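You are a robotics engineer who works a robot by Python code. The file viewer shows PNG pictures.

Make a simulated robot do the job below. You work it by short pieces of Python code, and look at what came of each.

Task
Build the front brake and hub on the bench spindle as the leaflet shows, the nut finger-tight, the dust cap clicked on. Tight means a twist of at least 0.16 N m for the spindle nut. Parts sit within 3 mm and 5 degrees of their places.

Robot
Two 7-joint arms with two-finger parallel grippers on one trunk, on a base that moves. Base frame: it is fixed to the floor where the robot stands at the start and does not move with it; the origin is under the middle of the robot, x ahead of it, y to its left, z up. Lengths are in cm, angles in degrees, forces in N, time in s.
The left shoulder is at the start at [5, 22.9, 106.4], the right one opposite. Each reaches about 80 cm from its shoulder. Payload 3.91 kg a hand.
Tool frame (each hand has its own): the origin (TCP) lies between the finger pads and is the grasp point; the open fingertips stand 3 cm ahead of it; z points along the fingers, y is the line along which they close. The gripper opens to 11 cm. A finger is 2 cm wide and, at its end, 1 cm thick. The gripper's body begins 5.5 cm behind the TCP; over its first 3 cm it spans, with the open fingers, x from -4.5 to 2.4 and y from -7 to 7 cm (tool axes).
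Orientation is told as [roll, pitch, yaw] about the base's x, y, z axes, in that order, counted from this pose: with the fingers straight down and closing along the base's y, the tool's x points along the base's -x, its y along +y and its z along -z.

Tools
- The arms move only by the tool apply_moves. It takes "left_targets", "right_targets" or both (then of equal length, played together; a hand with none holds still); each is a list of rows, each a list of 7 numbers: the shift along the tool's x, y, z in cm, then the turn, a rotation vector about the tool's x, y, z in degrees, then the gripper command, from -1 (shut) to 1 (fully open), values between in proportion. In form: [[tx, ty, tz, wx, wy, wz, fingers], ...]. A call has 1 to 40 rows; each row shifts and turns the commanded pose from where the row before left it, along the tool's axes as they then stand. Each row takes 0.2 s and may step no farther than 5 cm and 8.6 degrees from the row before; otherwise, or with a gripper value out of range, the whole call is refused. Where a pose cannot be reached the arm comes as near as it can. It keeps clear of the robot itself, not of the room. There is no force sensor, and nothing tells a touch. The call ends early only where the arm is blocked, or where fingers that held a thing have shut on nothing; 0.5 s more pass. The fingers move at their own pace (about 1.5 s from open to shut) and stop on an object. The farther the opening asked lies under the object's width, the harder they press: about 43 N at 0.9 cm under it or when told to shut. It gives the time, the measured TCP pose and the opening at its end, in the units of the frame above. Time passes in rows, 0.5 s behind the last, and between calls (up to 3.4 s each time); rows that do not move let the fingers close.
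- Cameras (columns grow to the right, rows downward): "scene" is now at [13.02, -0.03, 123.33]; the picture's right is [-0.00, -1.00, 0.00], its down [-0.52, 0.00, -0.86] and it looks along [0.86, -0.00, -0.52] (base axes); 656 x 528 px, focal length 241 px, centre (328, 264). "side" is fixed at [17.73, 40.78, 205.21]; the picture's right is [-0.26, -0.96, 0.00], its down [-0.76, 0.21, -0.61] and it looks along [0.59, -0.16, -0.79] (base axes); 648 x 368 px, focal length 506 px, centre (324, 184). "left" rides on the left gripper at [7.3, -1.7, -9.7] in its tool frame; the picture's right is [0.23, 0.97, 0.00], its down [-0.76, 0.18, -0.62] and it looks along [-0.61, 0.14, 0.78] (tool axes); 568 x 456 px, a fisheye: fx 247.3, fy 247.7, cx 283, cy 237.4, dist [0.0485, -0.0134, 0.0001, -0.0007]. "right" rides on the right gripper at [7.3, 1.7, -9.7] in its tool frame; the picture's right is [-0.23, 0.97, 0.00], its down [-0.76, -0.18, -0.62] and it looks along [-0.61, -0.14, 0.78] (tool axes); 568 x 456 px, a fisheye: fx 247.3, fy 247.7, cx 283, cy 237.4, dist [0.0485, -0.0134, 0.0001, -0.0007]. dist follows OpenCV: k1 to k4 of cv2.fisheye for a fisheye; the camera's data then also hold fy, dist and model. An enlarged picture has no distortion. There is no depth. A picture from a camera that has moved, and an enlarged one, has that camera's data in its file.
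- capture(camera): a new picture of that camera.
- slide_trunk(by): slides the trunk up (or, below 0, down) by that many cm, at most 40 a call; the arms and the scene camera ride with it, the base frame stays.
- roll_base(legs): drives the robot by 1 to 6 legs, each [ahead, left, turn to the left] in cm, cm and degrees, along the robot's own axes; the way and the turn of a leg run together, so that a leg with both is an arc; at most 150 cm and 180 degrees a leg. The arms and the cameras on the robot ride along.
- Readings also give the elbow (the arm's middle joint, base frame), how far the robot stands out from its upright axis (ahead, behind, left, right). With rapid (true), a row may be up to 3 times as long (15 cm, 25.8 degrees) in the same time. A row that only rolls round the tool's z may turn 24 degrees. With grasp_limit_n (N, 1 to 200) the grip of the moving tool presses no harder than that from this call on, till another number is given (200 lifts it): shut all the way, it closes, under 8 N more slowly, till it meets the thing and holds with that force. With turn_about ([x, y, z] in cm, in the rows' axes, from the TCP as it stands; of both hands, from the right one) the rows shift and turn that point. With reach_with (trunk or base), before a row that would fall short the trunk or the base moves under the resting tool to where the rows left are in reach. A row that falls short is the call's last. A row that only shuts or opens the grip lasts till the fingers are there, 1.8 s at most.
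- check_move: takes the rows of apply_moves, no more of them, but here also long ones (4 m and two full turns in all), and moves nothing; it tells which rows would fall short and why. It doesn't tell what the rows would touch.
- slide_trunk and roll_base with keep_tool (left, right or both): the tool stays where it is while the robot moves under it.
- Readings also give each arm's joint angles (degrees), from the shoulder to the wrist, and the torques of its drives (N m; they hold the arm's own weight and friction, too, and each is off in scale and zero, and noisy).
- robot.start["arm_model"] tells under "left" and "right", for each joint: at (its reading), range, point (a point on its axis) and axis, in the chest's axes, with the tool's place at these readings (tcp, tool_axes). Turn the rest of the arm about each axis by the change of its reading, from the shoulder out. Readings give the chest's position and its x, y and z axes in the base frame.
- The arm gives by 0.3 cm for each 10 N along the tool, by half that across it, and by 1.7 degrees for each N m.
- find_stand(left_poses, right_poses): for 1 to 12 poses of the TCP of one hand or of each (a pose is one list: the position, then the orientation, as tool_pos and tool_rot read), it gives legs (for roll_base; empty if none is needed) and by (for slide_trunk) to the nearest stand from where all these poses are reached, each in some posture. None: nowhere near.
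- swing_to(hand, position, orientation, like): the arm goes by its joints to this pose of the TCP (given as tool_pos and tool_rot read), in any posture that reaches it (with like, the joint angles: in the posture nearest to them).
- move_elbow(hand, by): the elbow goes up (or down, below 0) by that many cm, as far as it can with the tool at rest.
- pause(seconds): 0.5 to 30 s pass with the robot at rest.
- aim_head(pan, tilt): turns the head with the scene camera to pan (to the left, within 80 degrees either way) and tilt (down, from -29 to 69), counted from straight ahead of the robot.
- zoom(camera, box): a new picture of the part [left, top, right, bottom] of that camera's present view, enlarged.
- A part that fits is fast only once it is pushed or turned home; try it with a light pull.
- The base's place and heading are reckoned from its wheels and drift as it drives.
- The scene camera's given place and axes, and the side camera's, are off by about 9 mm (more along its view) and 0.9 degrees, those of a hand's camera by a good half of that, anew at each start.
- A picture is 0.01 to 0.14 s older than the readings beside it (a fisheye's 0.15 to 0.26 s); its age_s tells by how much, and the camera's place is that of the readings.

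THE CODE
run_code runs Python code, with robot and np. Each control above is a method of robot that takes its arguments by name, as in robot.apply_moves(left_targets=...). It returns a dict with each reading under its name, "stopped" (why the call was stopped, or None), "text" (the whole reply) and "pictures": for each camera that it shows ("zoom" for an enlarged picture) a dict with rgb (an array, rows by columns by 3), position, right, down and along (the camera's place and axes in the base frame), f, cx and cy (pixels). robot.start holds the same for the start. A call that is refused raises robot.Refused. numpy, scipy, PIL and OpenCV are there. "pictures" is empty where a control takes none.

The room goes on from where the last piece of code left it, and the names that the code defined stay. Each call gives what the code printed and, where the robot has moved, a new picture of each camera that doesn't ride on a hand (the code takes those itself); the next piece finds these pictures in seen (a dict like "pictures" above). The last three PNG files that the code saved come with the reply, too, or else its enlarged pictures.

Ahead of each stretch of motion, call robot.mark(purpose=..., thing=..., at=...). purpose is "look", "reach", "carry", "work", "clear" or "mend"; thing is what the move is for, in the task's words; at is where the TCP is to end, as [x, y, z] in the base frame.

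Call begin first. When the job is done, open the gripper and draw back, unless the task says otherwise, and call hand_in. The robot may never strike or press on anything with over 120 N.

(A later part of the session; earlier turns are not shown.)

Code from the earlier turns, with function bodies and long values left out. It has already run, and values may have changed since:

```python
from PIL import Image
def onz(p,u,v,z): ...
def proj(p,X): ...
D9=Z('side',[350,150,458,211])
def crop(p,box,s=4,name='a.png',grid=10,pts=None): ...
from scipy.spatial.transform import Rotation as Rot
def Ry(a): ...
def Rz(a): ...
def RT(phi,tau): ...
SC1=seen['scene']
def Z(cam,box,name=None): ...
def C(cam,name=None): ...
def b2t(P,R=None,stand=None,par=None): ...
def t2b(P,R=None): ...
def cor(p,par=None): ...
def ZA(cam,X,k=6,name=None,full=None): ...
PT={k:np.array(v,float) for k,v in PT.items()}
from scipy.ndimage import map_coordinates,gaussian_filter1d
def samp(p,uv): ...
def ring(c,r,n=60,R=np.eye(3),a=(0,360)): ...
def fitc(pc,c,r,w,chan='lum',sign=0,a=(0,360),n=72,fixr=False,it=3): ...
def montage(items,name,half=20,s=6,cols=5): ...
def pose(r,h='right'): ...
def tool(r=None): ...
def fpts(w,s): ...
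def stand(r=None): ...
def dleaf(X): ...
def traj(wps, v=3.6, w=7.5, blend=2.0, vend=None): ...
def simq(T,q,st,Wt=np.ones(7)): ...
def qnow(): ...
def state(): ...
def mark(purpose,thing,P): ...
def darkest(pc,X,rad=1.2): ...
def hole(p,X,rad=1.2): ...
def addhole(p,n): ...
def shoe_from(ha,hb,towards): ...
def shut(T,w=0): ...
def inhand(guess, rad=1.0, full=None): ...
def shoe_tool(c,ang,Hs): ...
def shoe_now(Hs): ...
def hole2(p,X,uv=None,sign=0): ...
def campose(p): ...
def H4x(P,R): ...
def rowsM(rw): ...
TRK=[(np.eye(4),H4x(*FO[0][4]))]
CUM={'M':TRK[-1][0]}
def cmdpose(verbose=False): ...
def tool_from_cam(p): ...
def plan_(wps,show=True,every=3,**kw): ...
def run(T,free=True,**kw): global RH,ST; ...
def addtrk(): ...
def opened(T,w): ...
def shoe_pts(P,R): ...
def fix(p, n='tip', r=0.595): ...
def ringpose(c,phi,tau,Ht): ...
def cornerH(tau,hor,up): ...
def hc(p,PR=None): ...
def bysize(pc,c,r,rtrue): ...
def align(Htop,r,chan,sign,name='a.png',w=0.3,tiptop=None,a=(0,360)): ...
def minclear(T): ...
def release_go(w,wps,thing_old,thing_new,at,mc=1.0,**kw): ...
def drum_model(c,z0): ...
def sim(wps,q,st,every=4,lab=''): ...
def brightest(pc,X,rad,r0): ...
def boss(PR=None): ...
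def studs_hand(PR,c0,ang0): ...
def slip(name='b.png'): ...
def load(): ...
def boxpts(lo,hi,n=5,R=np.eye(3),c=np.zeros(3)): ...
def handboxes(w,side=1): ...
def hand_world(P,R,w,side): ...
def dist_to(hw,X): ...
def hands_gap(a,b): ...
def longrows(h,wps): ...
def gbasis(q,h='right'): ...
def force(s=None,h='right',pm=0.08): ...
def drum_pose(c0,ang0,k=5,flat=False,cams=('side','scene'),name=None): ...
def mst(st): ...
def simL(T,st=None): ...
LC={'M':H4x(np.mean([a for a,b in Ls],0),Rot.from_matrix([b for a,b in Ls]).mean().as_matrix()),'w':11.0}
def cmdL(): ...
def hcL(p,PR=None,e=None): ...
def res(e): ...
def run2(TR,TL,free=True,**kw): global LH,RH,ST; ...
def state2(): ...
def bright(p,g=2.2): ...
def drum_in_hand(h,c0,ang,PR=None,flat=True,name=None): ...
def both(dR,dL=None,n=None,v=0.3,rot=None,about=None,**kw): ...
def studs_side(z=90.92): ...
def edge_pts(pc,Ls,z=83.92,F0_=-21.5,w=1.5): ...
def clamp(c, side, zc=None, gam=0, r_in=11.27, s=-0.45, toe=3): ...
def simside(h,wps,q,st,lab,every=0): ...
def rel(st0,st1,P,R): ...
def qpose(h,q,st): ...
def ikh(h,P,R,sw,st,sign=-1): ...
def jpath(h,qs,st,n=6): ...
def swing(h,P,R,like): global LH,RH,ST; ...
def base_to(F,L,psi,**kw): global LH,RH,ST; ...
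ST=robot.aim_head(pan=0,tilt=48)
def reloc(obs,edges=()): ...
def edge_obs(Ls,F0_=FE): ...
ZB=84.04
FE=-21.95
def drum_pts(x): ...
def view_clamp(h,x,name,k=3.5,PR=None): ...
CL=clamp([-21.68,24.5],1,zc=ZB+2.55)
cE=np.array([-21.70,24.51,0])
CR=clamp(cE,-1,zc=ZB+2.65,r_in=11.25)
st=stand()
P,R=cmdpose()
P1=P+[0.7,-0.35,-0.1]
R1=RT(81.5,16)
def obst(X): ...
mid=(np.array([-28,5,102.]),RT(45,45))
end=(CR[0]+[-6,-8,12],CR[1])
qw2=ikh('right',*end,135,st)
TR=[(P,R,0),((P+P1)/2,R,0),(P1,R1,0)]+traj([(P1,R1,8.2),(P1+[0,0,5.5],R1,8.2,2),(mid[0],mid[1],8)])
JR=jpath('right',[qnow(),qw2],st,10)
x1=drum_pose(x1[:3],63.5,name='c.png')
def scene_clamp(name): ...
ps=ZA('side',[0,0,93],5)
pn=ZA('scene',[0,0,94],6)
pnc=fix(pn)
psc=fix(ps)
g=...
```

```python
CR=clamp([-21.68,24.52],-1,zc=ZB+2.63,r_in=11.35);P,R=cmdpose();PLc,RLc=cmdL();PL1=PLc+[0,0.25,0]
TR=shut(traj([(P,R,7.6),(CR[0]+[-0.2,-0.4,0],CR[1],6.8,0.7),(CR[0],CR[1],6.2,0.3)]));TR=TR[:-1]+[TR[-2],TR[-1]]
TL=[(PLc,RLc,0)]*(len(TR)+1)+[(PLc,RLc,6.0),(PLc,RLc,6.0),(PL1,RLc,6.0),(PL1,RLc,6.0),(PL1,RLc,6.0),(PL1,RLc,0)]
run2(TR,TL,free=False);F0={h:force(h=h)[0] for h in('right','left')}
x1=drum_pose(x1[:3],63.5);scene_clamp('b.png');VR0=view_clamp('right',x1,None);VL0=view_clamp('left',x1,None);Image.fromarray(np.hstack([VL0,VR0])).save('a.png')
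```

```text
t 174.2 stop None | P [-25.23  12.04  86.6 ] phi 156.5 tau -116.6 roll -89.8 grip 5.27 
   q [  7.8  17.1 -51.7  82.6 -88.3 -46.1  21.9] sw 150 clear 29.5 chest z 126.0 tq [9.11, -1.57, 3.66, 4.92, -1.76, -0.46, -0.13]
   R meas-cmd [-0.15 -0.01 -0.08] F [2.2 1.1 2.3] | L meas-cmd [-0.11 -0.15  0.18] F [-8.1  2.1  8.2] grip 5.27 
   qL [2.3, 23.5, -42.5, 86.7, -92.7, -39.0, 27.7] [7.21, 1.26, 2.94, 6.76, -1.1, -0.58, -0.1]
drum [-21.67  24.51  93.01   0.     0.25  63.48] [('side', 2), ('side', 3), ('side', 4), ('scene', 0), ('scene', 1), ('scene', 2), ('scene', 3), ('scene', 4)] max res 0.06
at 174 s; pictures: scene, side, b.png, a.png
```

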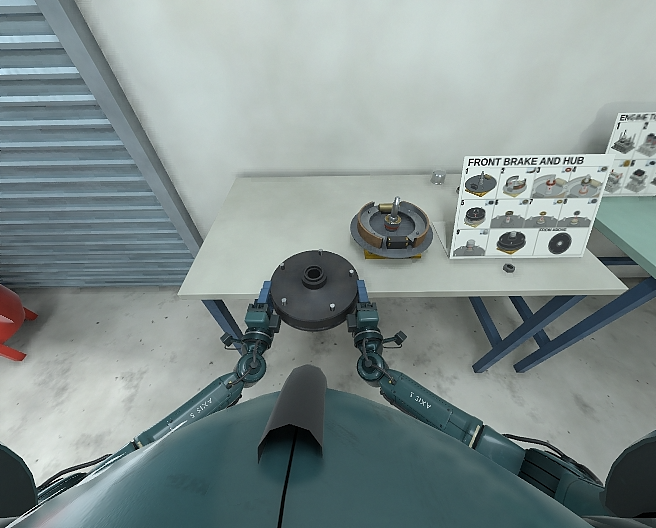

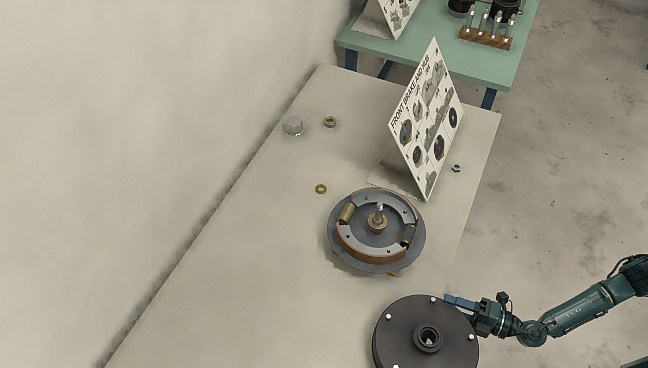

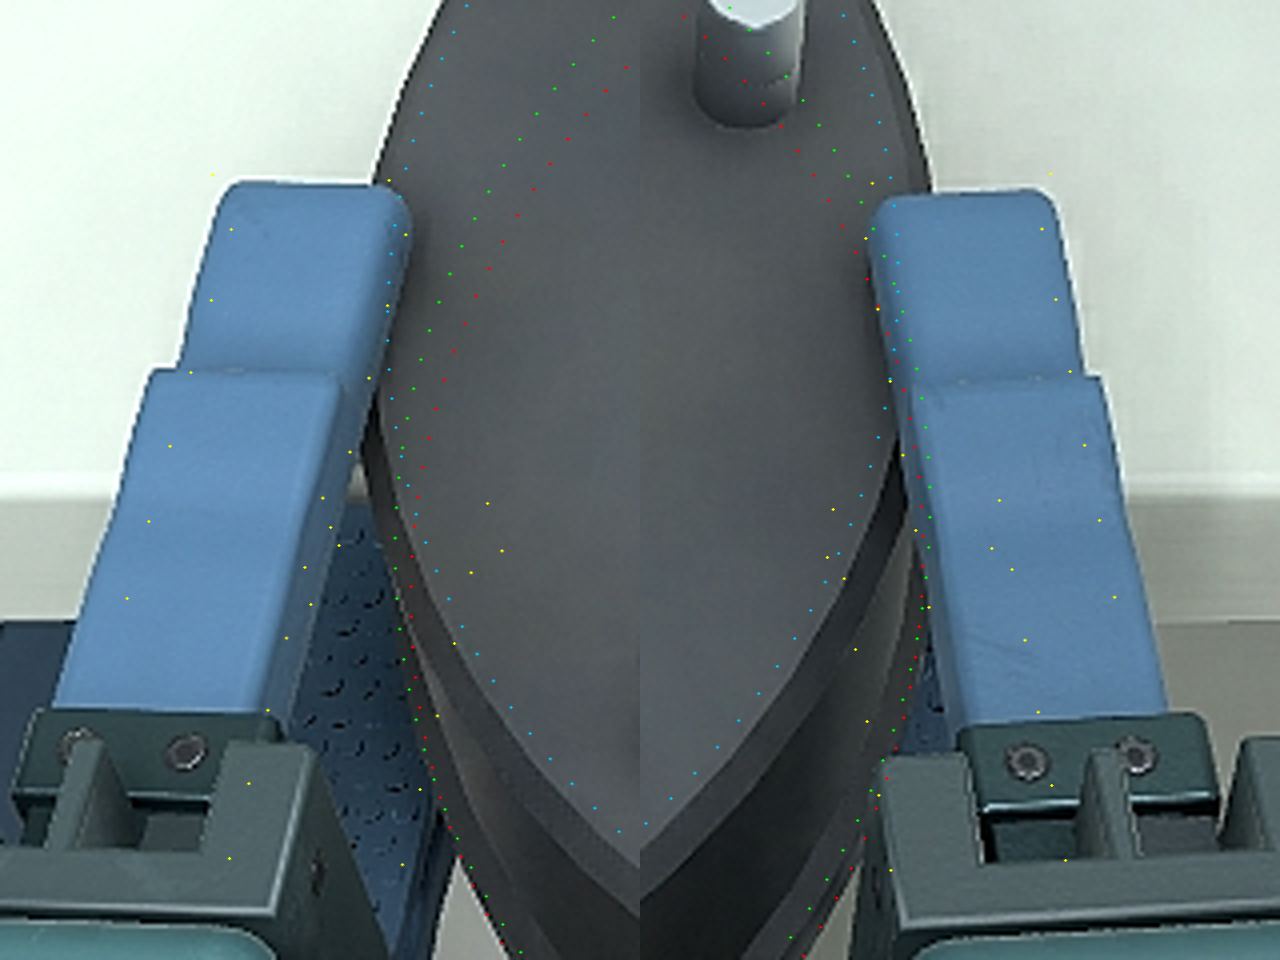

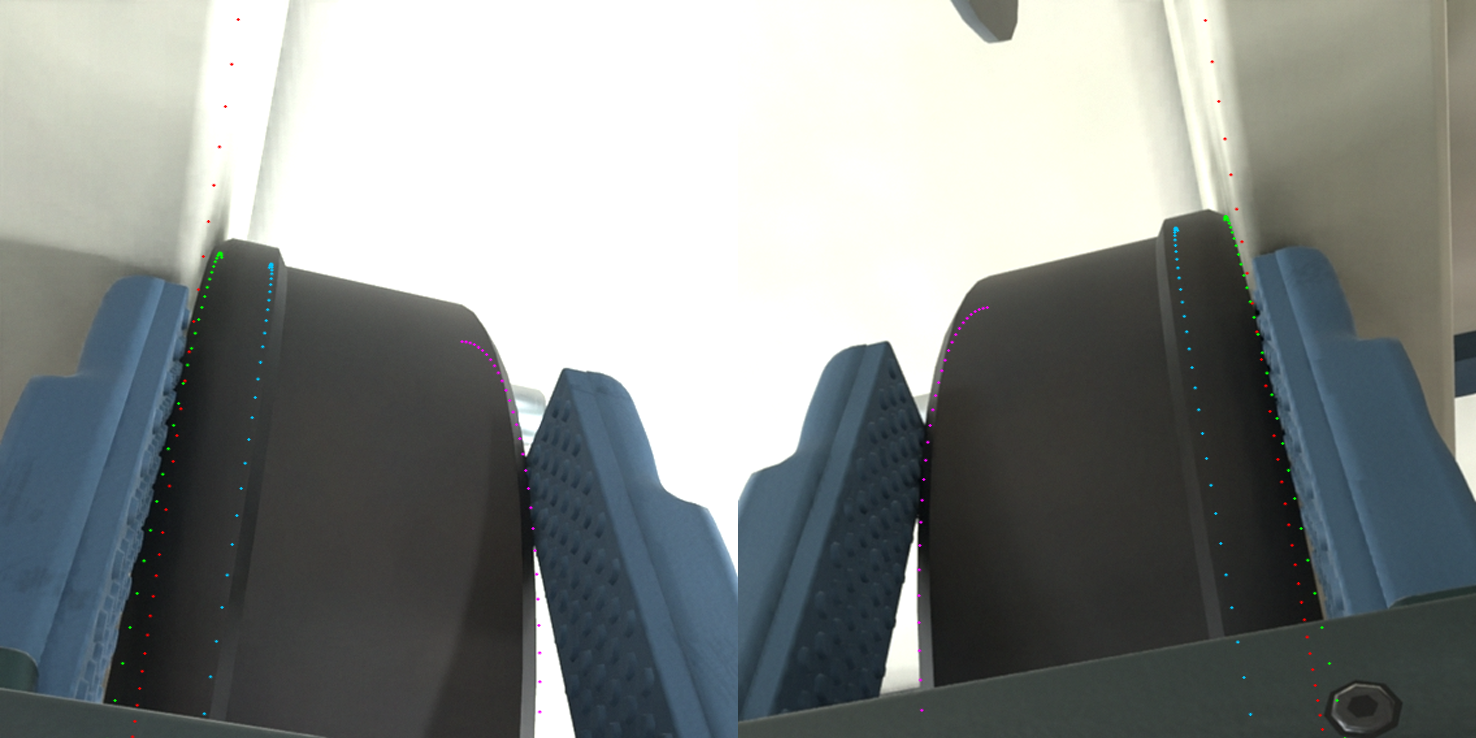

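```python
mark('carry','brake drum',clamp([0,0],-1,93.6)[0]);both([0,0,2.2],v=0.35)
x1=drum_pose(x1[:3]+[0,0,1],63.5,name='c.png')
def clamp_views(name):
    Image.fromarray(np.hstack([crop(bright(Z(h,[284-284/3.5,205-228/3.5,284+284/3.5,205+228/3.5]),1.5),[0,0,568,568],1.3,None,0) for h in('left','right')])).save(name)
clamp_views('a.png')
for h,c_ in(('left',cmdL()),('right',cmdpose())): print(h,np.degrees(Rot.from_matrix(b2t(*pose(ST,h))[1]@c_[1].T).as_rotvec()))
```

```text
t 176.7 stop None | P [-25.    12.03  88.36] phi -93.8 tau -7.1 roll -87.6 grip 5.31 
   q [  6.3  17.9 -49.3  88.9 -81.  -43.7  12.8] sw 152 clear 29.3 chest z 126.0 tq [18.03, -2.48, 8.87, 11.18, -7.09, -3.29, -0.05]
   R meas-cmd [ 0.08 -0.04 -0.55] F [-0.6 -6.  23.9] | L meas-cmd [ 0.1  -0.19 -0.39] F [-15.2   6.5  38.1] grip 5.28 
   qL [0.3, 23.8, -39.4, 93.0, -84.0, -36.1, 17.1] [18.84, 0.88, 8.24, 18.41, -5.11, -3.34, -0.12]
   loads {'right': array([-2.8, -7.1, 21.6]), 'left': array([-7.1,  4.4, 29.9])}
drum [-21.24  24.56  94.6    0.06   2.69  63.68] [('side', 0), ('side', 2), ('side', 3), ('side', 4), ('scene', 0), ('scene', 1), ('scene', 2), ('scene', 3)] max res 0.06
left [0.12 2.4  0.08]
right [0.17 2.41 0.28]
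at 177 s; pictures: scene, side, c.png, a.png
```

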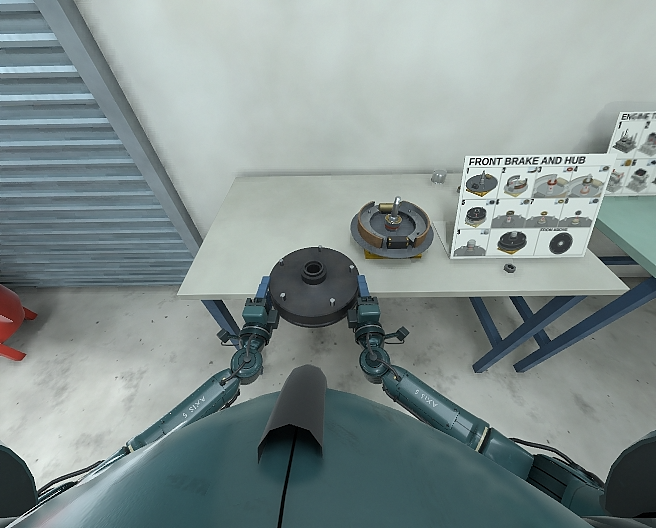

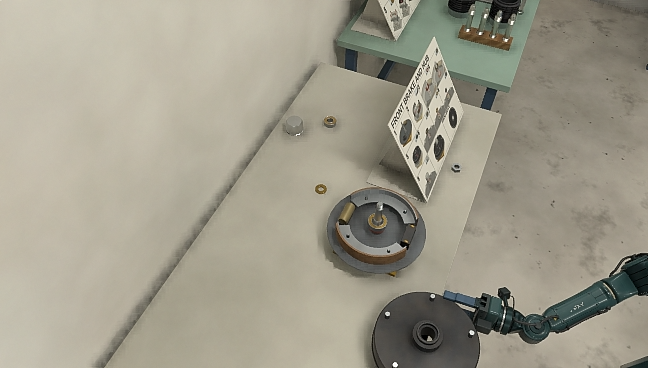

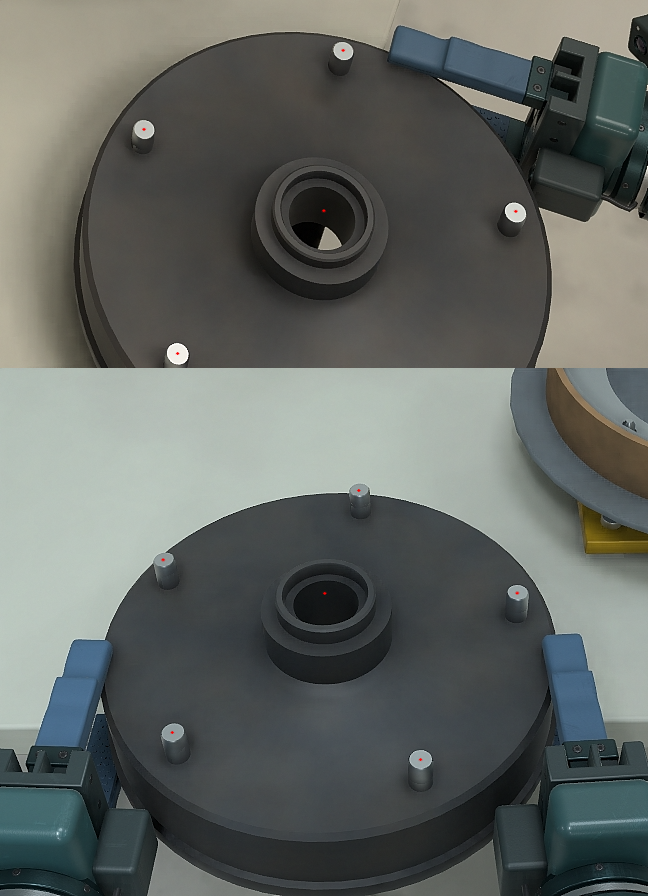

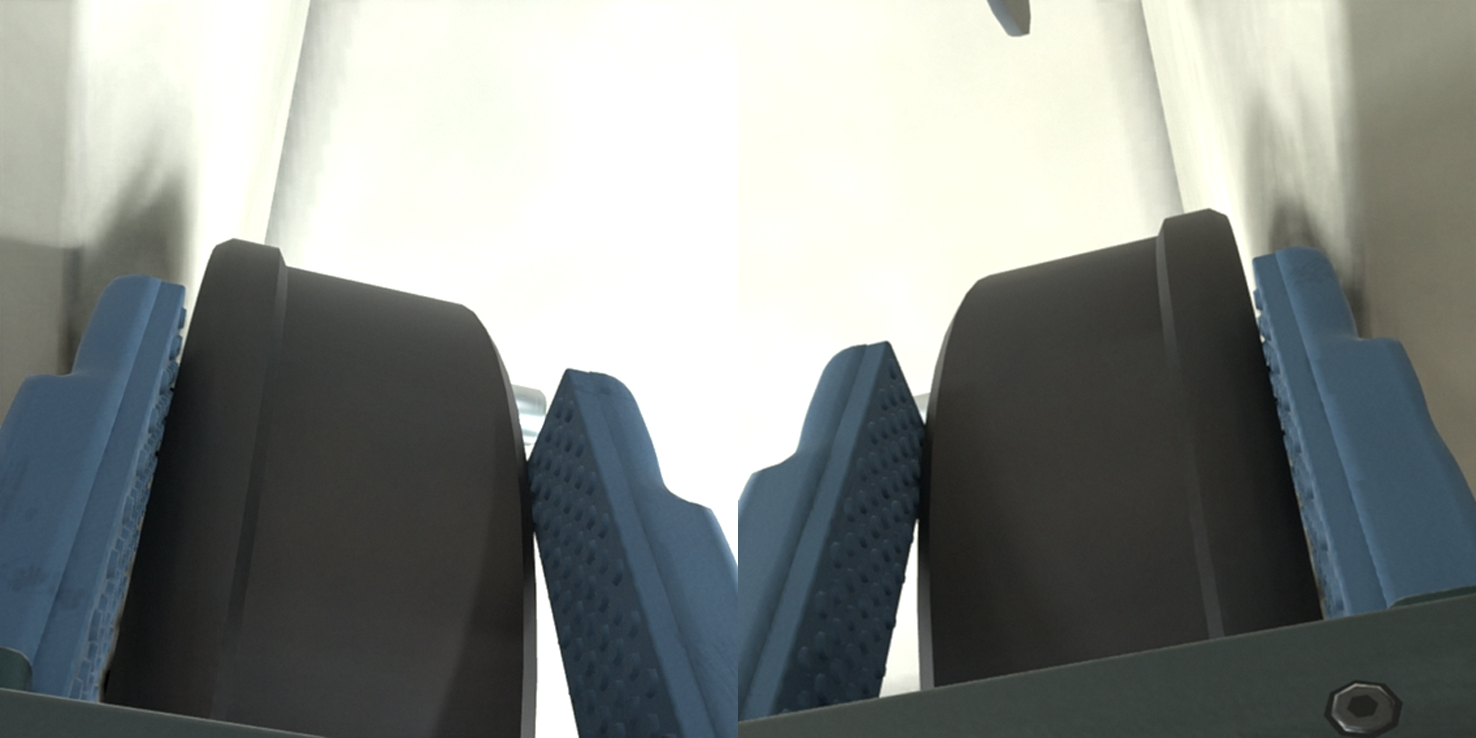

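```python
def lin(PR,d,rot,about,n=6):
    return [(np.array(about)+Rot.from_rotvec(np.radians(rot)*a).as_matrix()@(PR[0]-about)+a*np.array(d),Rot.from_rotvec(np.radians(rot)*a).as_matrix()@PR[1]) for a in np.arange(1,n+1)/n]
d=[4,-2,17.9];rot=[0,-2.7,0];ab=x1[:3]-[0,0,6]
simside('left',lin(cmdL(),d,rot,ab),np.array(ST['left_joint angles']),stand(),'L');simside('right',lin(cmdpose(),d,rot,ab),qnow(),stand(),'R')
both(d,v=1.6,rot=rot,about=ab)
x1=drum_pose(x1[:3]+d-np.array([0.3,0,0.2]),63.6,name='c.png');clamp_views('a.png')
```

```text
L rows 9 clear 18.5 err 0.0 margins [ 66.  47. 108.  29.  80.  71. 150.] end [ 12.  25. -38. 115. -47. -44. -22.]
R rows 9 clear 28.5 err 0.0 margins [ 72.  41.  98.  31.  83.  67. 151.] end [ 15.  23. -43. 113. -49. -48. -21.]
t 180.6 stop None | P [-20.66  10.08 105.82] phi 48.4 tau 135.0 roll -89.9 grip 5.31 
   q [ 16.7  23.4 -43.2 113.  -45.2 -48.9 -22.8] sw 146 clear 29.7 chest z 126.0 tq [20.7, -1.74, 12.3, 11.39, -7.49, 3.15, -0.04]
   R meas-cmd [ 0.38 -0.03 -0.81] F [ 7.5 -2.4 24.9] | L meas-cmd [ 0.25 -0.12 -0.57] F [-15.4   3.9  33.5] grip 5.28 
   qL [13.0, 25.4, -37.9, 114.9, -43.5, -45.8, -24.3] [21.79, -1.77, 9.78, 18.19, -6.47, 2.93, -0.24]
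   loads {'right': array([ 5.3, -3.5, 22.6]), 'left': array([-7.3,  1.8, 25.3])}
drum [-17.31  22.59 112.2   -0.23   0.18  63.75] [('side', 0), ('side', 2), ('side', 4), ('scene', 0), ('scene', 1), ('scene', 2), ('scene', 3)] max res 0.06
at 181 s; pictures: scene, side, c.png, a.png
```

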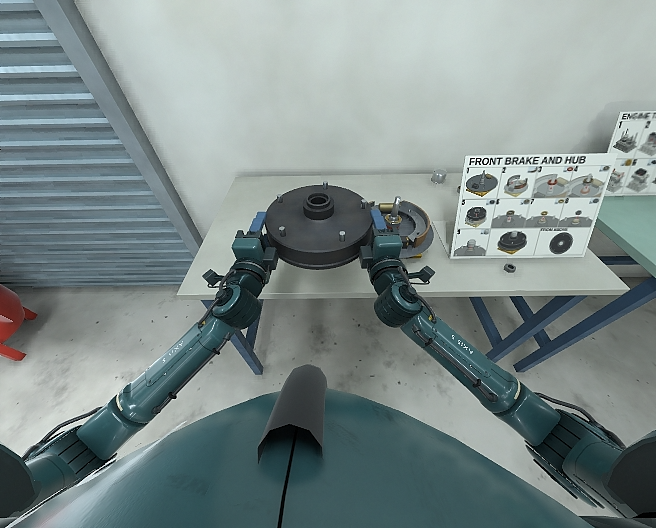

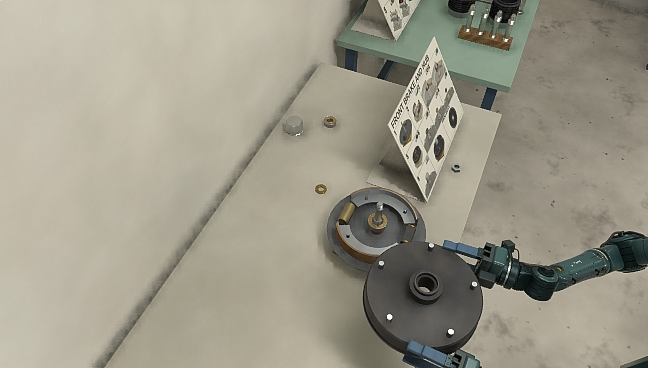

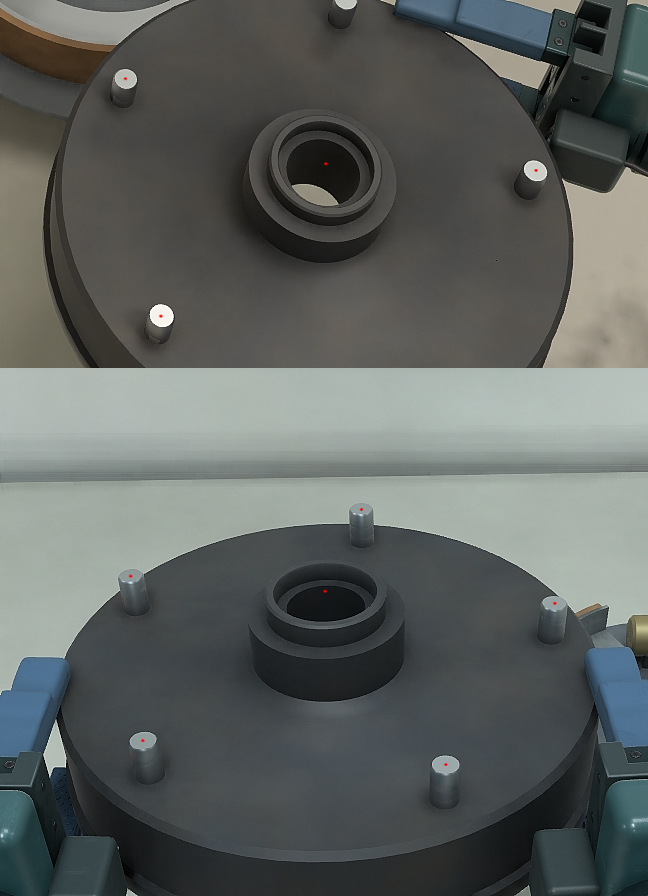

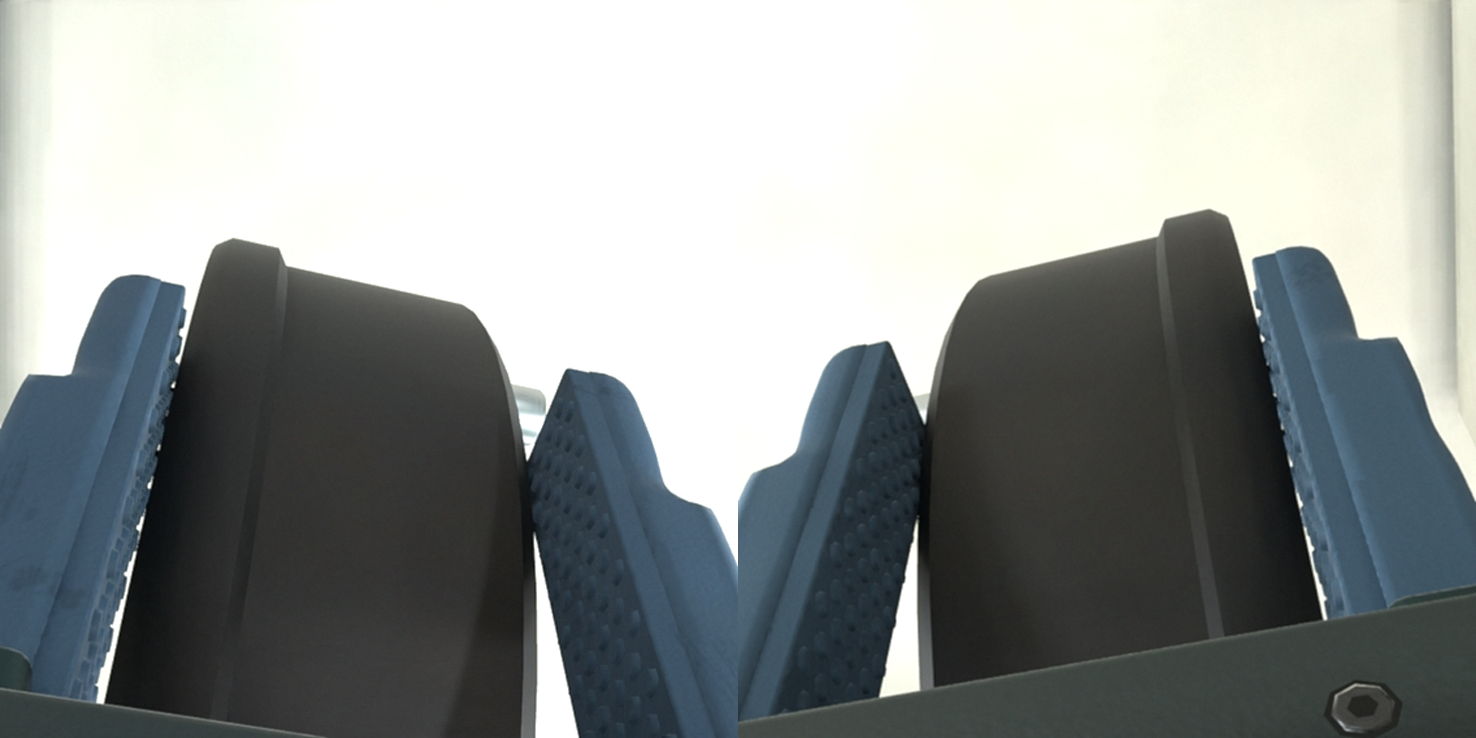

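```python
st=stand();off=Rz(-st[2])@[x1[0]-st[0],x1[1]-st[1],0];psi=st[2]+6;b=-Rz(psi)@off;print(off,b)
base_to(b[0],b[1],psi)
xs=drum_pose([0,0,112.2],69.7,flat=True,cams=('side',),name='c.png');clamp_views('a.png');pn=ZA('scene',[0,0,98],4,'b.png')
```

```text
[56.41  1.41  0.  ] [-55.97  -7.17   0.  ]
None [55.96, -40.57, 54.8]
t 183.9 stop None | P [ -2.5  -13.71 105.99] phi 89.2 tau 170.5 roll -89.4 grip 5.31 
   q [ 16.6  23.3 -43.1 112.9 -46.  -48.5 -22.5] sw 146 clear 5.2 chest z 126.0 tq [20.52, -2.3, 11.5, 11.18, -7.28, 3.29, 0.12]
   R meas-cmd [ 0. -0. -0.] F [ 8.4  0.2 24. ] | L meas-cmd [-0.  0.  0.] F [-15.5   2.   33.3] grip 5.28 
   qL [12.7, 25.3, -37.7, 114.7, -44.5, -45.0, -23.5] [21.63, -1.3, 9.23, 18.42, -6.2, 3.62, -0.21]
(np.float64(-56.401097190216596), np.float64(-7.254016980336539), np.float64(5.072499556168744), np.float64(125.99))
drum [ -0.34  -0.48 112.2   -0.    -0.01  68.99] [('side', 0), ('side', 1), ('side', 2), ('side', 3), ('side', 4)] max res 0.04
at 184 s; pictures: scene, side, c.png, a.png, b.png
```

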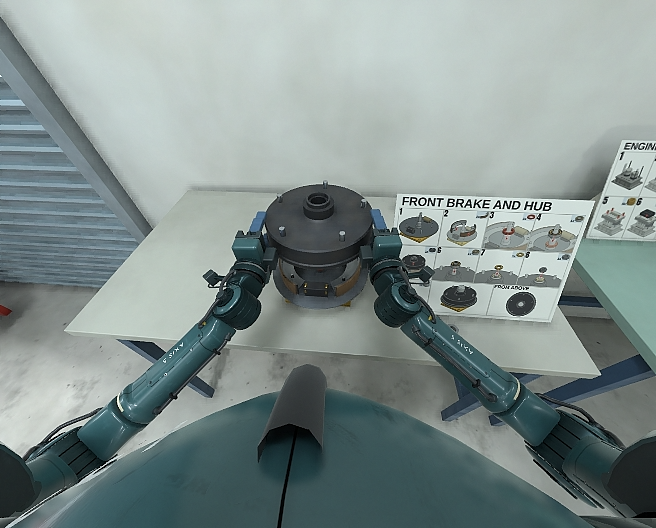

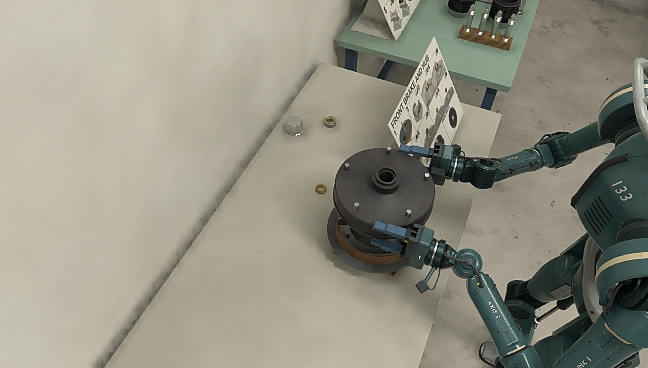

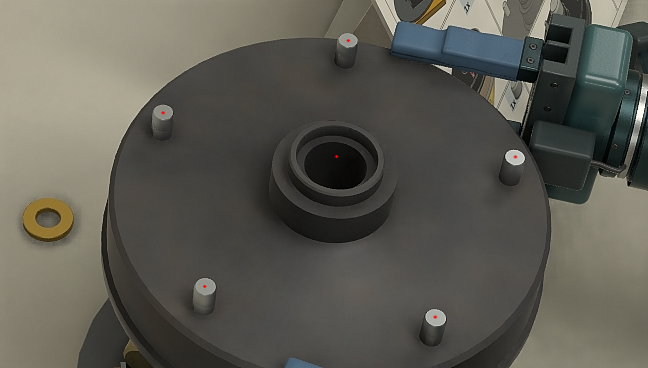

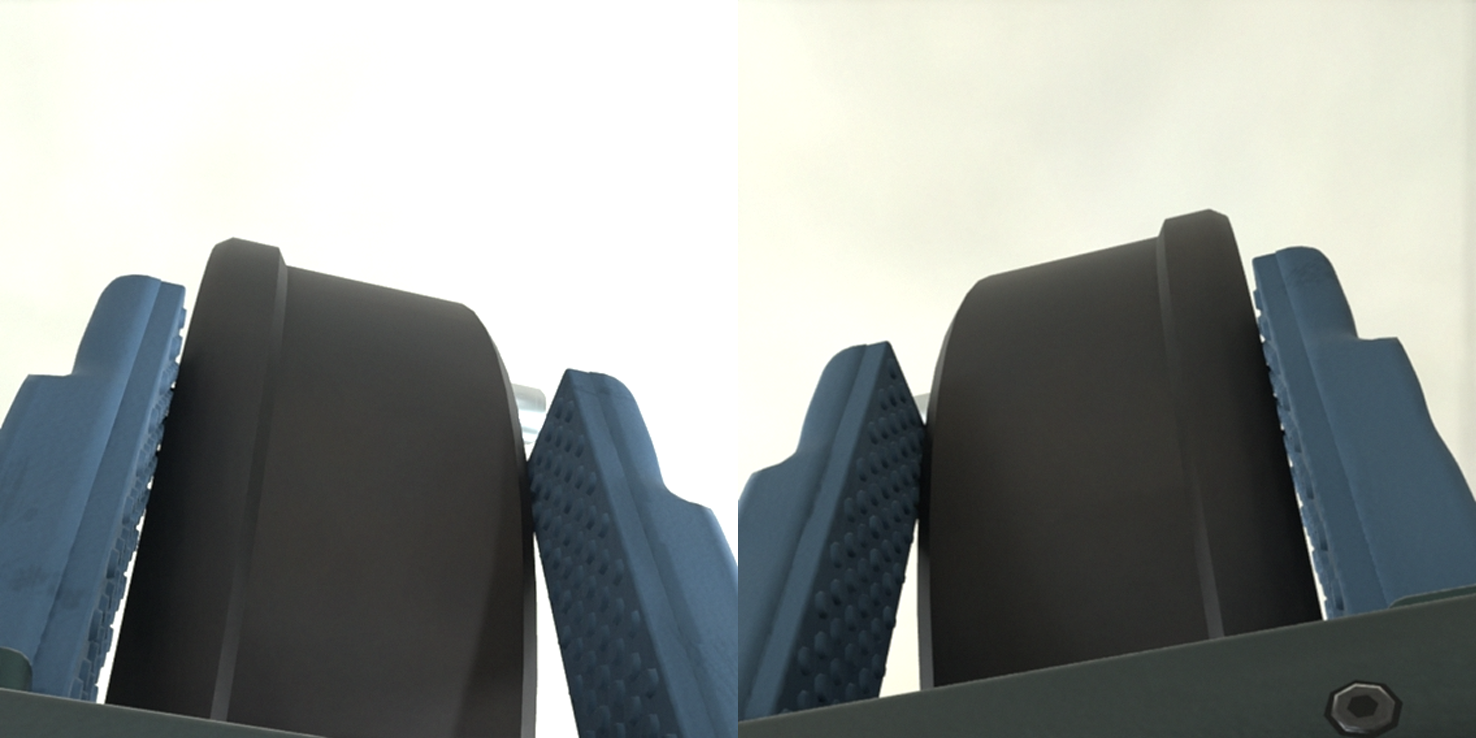

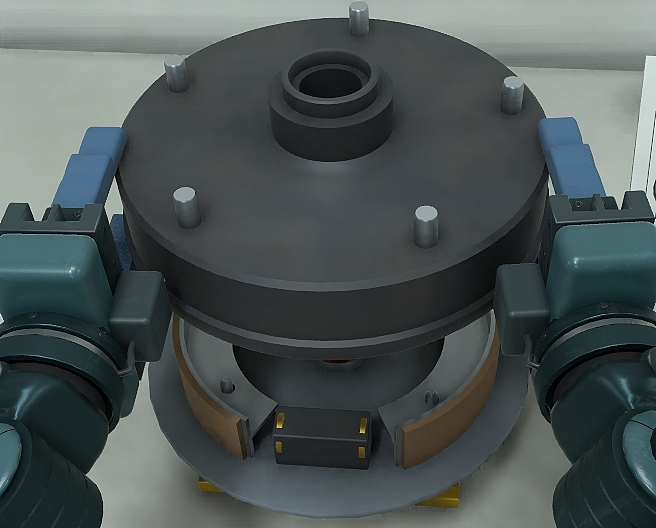

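```python
pn=ZA('scene',[-5,0,92],6);pc=cor(pn);obs=[];it=[]
for n in('pNL','pNR'):
    f=fitc(pc,brightest(pc,PT[n],0.9,0.19),0.19,0.1,'lum',-1);print(n,f[0]-PT[n],f[1:3]);obs.append((pn,proj(pc,f[0])[0],PT[n]));it.append((pn,np.vstack([obs[-1][1],f[3][::4]]),n))
montage(it,'a.png',30,6,2)
ed=[]
for L_ in(55,40,0,-35,-50):
    p=ZA('scene',[FE,L_,84],6);e=edge_pts(cor(p),(L_,),z=83.92,F0_=FE,w=0.7);print(e);ed+=e
sl=np.polyfit([e[0] for e in ed],[e[1] for e in ed],1);print('edge slope deg',np.degrees(sl[0]),sl[1])
```

```text
pNL [ 0.1  -0.35  0.  ] (np.float64(0.18551000356911582), 0.007592532074919667)
pNR [-0.91 -0.88  0.  ] (np.float64(0.1991373756189528), 0.012002970723343581)
[(55, -21.82, 2.9)]
[(40, -21.84, 3.2)]
[(0, -21.89, 3.4)]
[(-35, -21.95, 0.6)]
[(-50, -21.97, 3.1)]
edge slope deg 0.0824701556256668 -21.8968787515006
at 184 s; pictures: a.png
```

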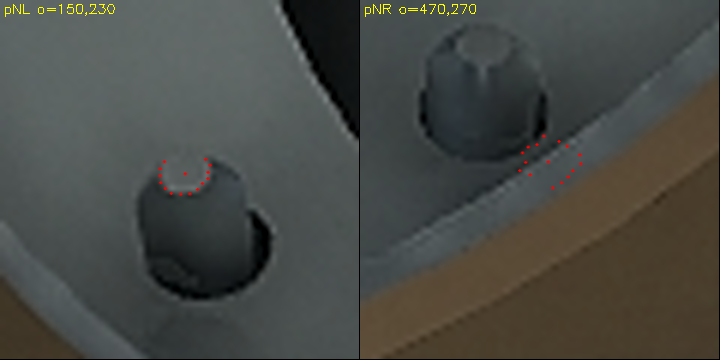

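```python
f=fitc(pc,onz(pc,490.5,277.7,PT['pNR'][2]),0.19,0.08,'lum',-1);print(f[0]-PT['pNR'],f[1]);obs[1]=(pn,proj(pc,f[0])[0],PT['pNR'])
reloc(obs*3,edge_obs([(55,-21.85),(-50,-21.95)]));st=stand();print(st)
dpsi=st[2]-(-0.13)
for h,C_,dv in(('right',CR,[0.38,-0.03,-0.81]),('left',CL,[0.25,-0.12,-0.57])):
    Pm,Rm=b2t(*pose(ST,h));Rc=Rz(dpsi)@Ry(-2.7)@C_[1];print(h,np.degrees(Rot.from_matrix(Rm@Rc.T).as_rotvec()));M=H4x(*t2b(Pm-dv,Rc))
    if h=='left': LC['M']=M
    else: TRK.clear();TRK.append((CUM['M'].copy(),M))
x1=drum_pose(xs[:3],69,name='c.png')
d=[-x1[0],-x1[1],-12.5]
simside('left',lin(cmdL(),d,[0,0,0],x1[:3]),np.array(ST['left_joint angles']),st,'L');simside('right',lin(cmdpose(),d,[0,0,0],x1[:3]),qnow(),st,'R')
Pm,Rm=tool();hw=hand_world(Pm+d,Rm,5.3,1);print('hand to leaflet',dleaf(hw[1]).min())
X=hw[1][hw[1][:,2]<89.5];print('parts below the plate top, min radius',np.linalg.norm(X[:,:2],axis=1).min(),X[np.linalg.norm(X[:,:2],axis=1).argmin()])
```

```text
[ 0.09 -0.38  0.  ] 0.19251386928774866
reloc [ 0.34 -0.17 -0.08] res [ 0.01  0.02  0.01 -0.02  0.01  0.02  0.01 -0.02  0.01  0.02  0.01 -0.02 -0.03 -0.04]
(np.float64(-56.47679312149465), np.float64(-6.9621607768773695), np.float64(5.152507497713875), np.float64(125.99))
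right [-0.27  2.08  0.47]
left [-0.42  1.98  0.17]
drum [ -0.39  -0.38 112.32  -0.03  -0.61  69.2 ] [('side', 0), ('side', 1), ('side', 2), ('side', 3), ('side', 4), ('scene', 1), ('scene', 2), ('scene', 3)] max res 0.02
L rows 7 clear 2.8 err 0.0 margins [ 71.  43. 109.  29.  83.  70. 149.] end [  5.  20. -36.  94. -81. -33.  10.]
R rows 7 clear 1.0 err 0.0 margins [ 76.  42. 103.  31.  87.  66. 150.] end [ 10.  19. -44.  92. -77. -40.   8.]
hand to leaflet 0.7508027868699791
parts below the plate top, min radius 11.870058535569719 [ -1.2  -11.81  89.25]
at 184 s; pictures: c.png
```

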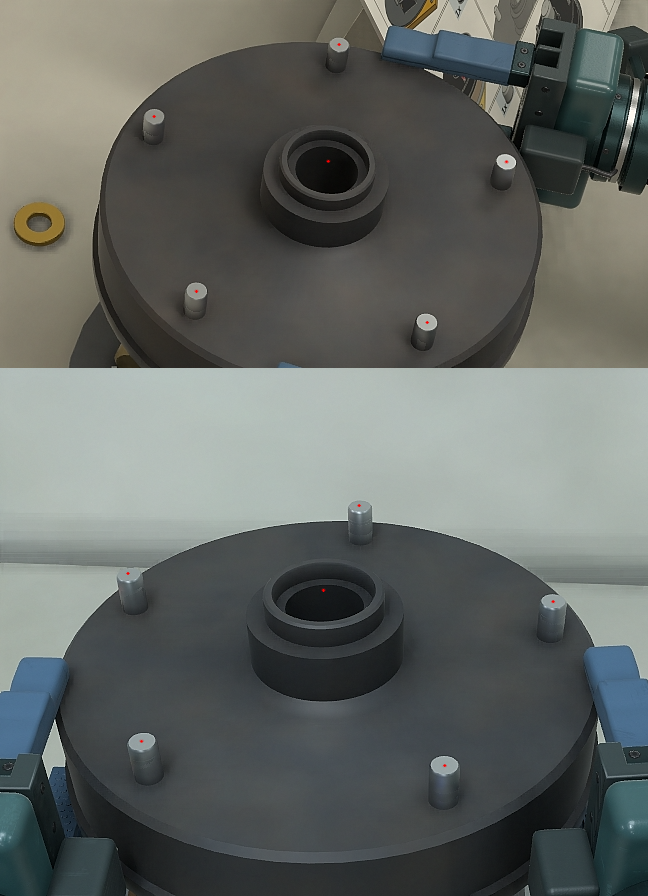

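```python
dl=dleaf(hw[1]);o=np.argsort(dl)[:1];print(hw[1][o],(hw[1][o]-Pm-d)@Rm)
for n,lo,hi,Rb,cb in handboxes(5.3,1): print(n,round(dleaf(Pm+d+boxpts(lo,hi,4,Rb,cb)@Rm.T).min(),1),end='; ')
ps=ZA('side',[-8,-20,88]);pn=ZA('scene',[-8,-22,88]);E=np.array([[-11+16.1*t,-17.2,84.3+26.5*t] for t in np.linspace(0,1,20)]+[[-11,L_,84.3] for L_ in np.arange(-30,-17,1.)])
Image.fromarray(np.hstack([crop(D9,[200,0,648,368],1.4,None,0,[proj(cor(D9),E)])[:515],crop(SC1,[290,210,400,360],3.45,None,0,[proj(cor(SC1),E)])[:515]])).save('a.png')
crop(pn,[0,0,656,528],1.3,'b.png',0,[proj(cor(pn),E)]+[proj(cor(pn),Pm+boxpts(lo,hi,4,Rb,cb)@Rm.T) for n,lo,hi,Rb,cb in handboxes(5.3,1) if n=='cam']);
```

```text
[[ -8.96 -16.45  87.62]] [[ 2.4  5.8 -7.3]]
f1 5.6; f1 2.6; f1 2.2; f-1 3.6; f-1 2.9; f-1 3.1; rail 0.8; body 0.8; under 6.0; neck 3.4; cam 2.1; brk 4.2;
at 184 s; pictures: a.png, b.png
```

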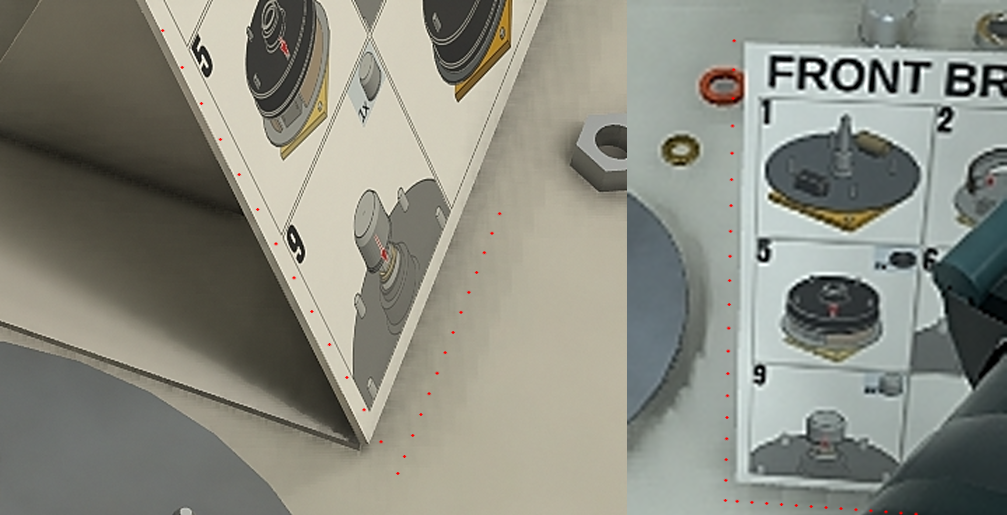

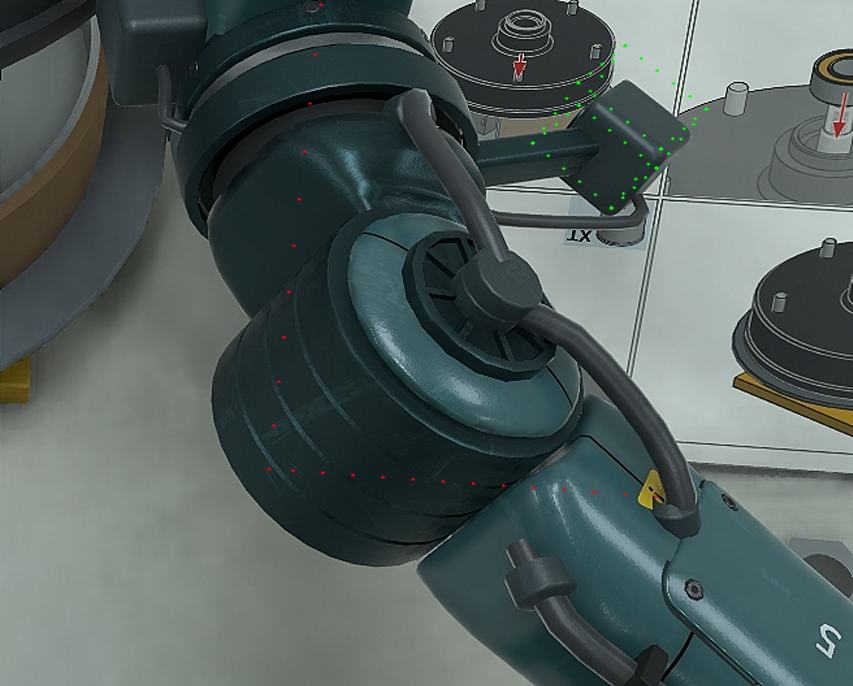

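```python
def both2(dxy,dz,rot,about,n,k):
    s=np.linspace(0,1,n+1);sz=s*s*(3-2*s);u=np.clip(s*n/k,0,1);sx=u*u*(3-2*u);Ts=[]
    for P,R in(cmdpose(),cmdL()):
        T=[]
        for a,b in zip(sx,sz):
            Q=Rot.from_rotvec(np.radians(rot)*a).as_matrix();T.append((about+Q@(P-about)+[a*dxy[0],a*dxy[1],b*dz],Q@R,0))
        Ts.append(T)
    run2(*Ts,free=False);print('   loads',{h:force(h=h)[0]-F0[h] for h in F0})
both2(-x1[:2],104.6-x1[2],[0,0.5,0],x1[:3],14,4)
x1=drum_pose([0,0,104.6],69.2,name='c.png');clamp_views('a.png')
```

```text
t 187.0 stop None | P [ -2.48 -12.98  97.6 ] phi -57.6 tau 24.0 roll -89.0 grip 5.31 
   q [ 11.3  20.1 -43.1 100.8 -61.  -41.2  -8.7] sw 149 clear 1.3 chest z 126.1 tq [20.24, -3.07, 10.55, 12.26, -6.91, 0.88, 0.09]
   R meas-cmd [ 0.1  -0.06 -1.51] F [ 5.9 -1.1 23. ] | L meas-cmd [ 0.   -0.25 -1.35] F [-15.1   3.3  34.2] grip 5.28 
   qL [6.6, 21.3, -35.7, 102.6, -61.0, -35.4, -8.9] [20.95, -1.25, 8.24, 18.88, -5.32, 0.79, -0.31]
   loads {'right': array([ 3.7, -2.2, 20.7]), 'left': array([-7. ,  1.2, 26. ])}
drum [ -0.13  -0.06 103.93  -0.44   0.88  69.14] [('side', 0), ('side', 1), ('side', 2), ('side', 3), ('side', 4), ('scene', 1), ('scene', 2), ('scene', 3)] max res 0.02
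at 187 s; pictures: scene, side, c.png, a.png
```

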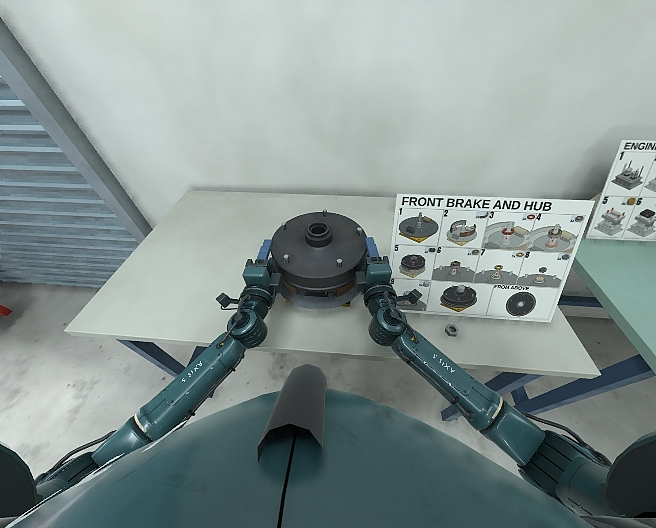

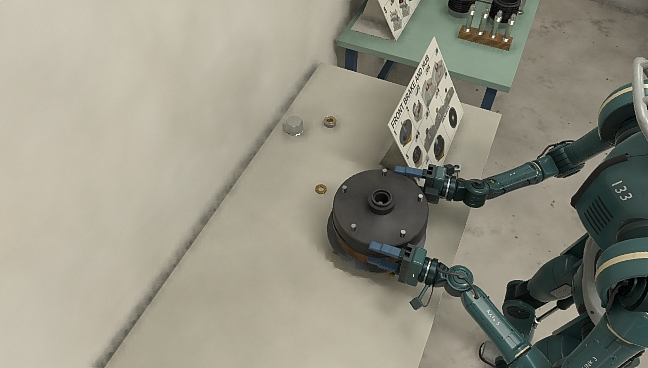

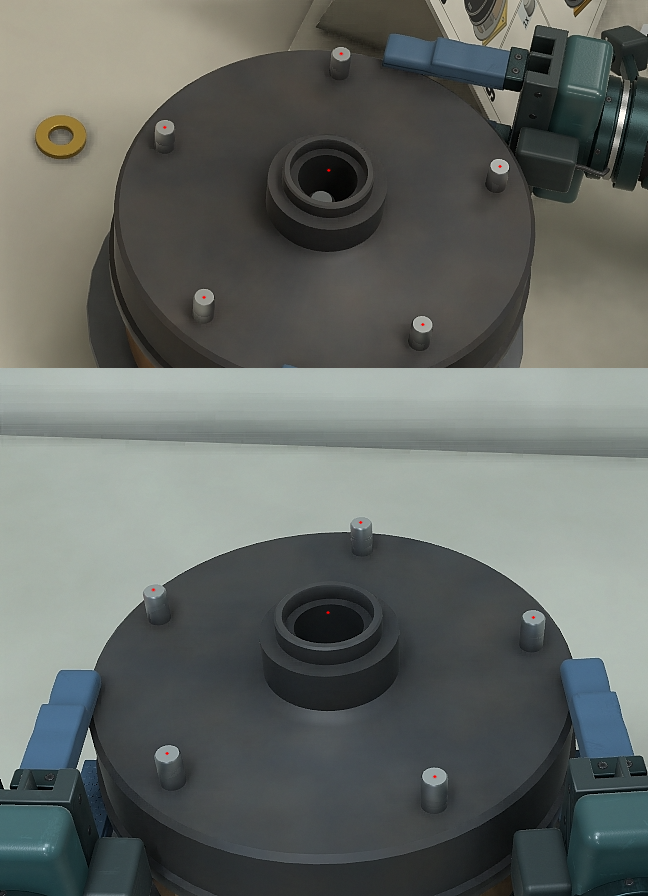

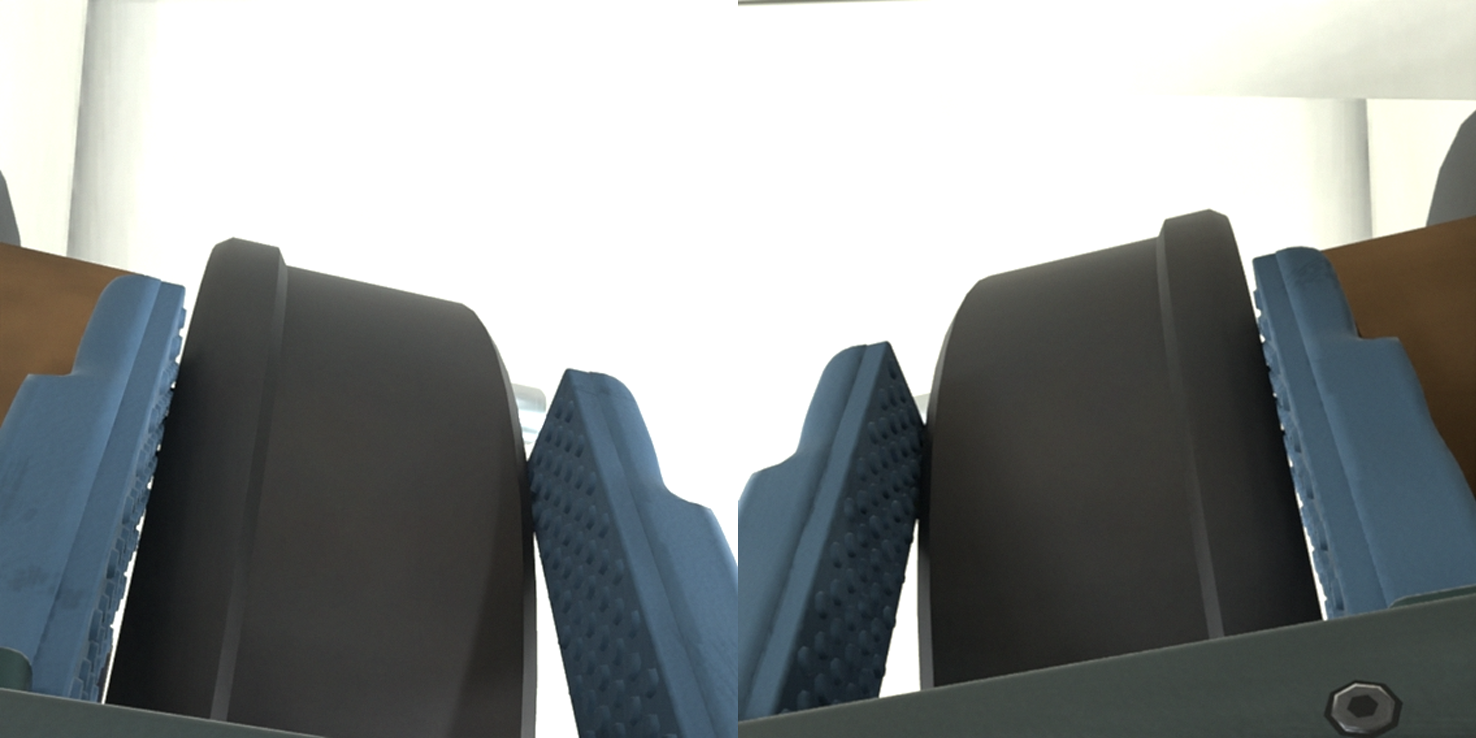

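```python
for h in('right','left'):
    P,R=cmdpose() if h=='right' else cmdL();M=H4x(*t2b(P-[0,0,0.7],Ry(1.0)@R))
    if h=='left': LC['M']=M
    else: TRK.clear();TRK.append((CUM['M'].copy(),M))
both2(-x1[:2],-0.1,[-x1[3],-x1[4],0],x1[:3],3,3)
x1=drum_pose([0,0,103.8],69.2);print('bottom',drum_pts(x1)[0].mean(0))
```

```text
t 187.8 stop None | P [ -2.37 -12.69  97.31] phi -107.9 tau -26.6 roll -89.8 grip 5.31 
   q [ 11.2  19.4 -43.   99.4 -63.6 -40.4  -6. ] sw 150 clear 1.3 chest z 126.1 tq [20.11, -2.44, 10.7, 12.13, -6.65, 0.12, 0.05]
   R meas-cmd [-0.01  0.08 -0.8 ] F [ 4.8 -2.9 22.8] | L meas-cmd [-0.09 -0.25 -0.6 ] F [-13.4   4.2  35. ] grip 5.28 
   qL [6.5, 21.2, -35.4, 101.9, -63.0, -34.8, -7.7] [22.01, -0.97, 8.98, 19.05, -5.27, 0.24, -0.2]
   loads {'right': array([ 2.6, -4. , 20.5]), 'left': array([-5.3,  2.1, 26.8])}
drum [ -0.08   0.02 103.73   0.07   0.38  69.12] [('side', 0), ('side', 1), ('side', 2), ('side', 3), ('side', 4), ('scene', 0), ('scene', 1), ('scene', 2), ('scene', 3), ('scene', 4)] max res 0.03
bottom [-0.14  0.03 94.77]
at 188 s; pictures: scene, side, 614_zoom.png, 616_zoom.png
```

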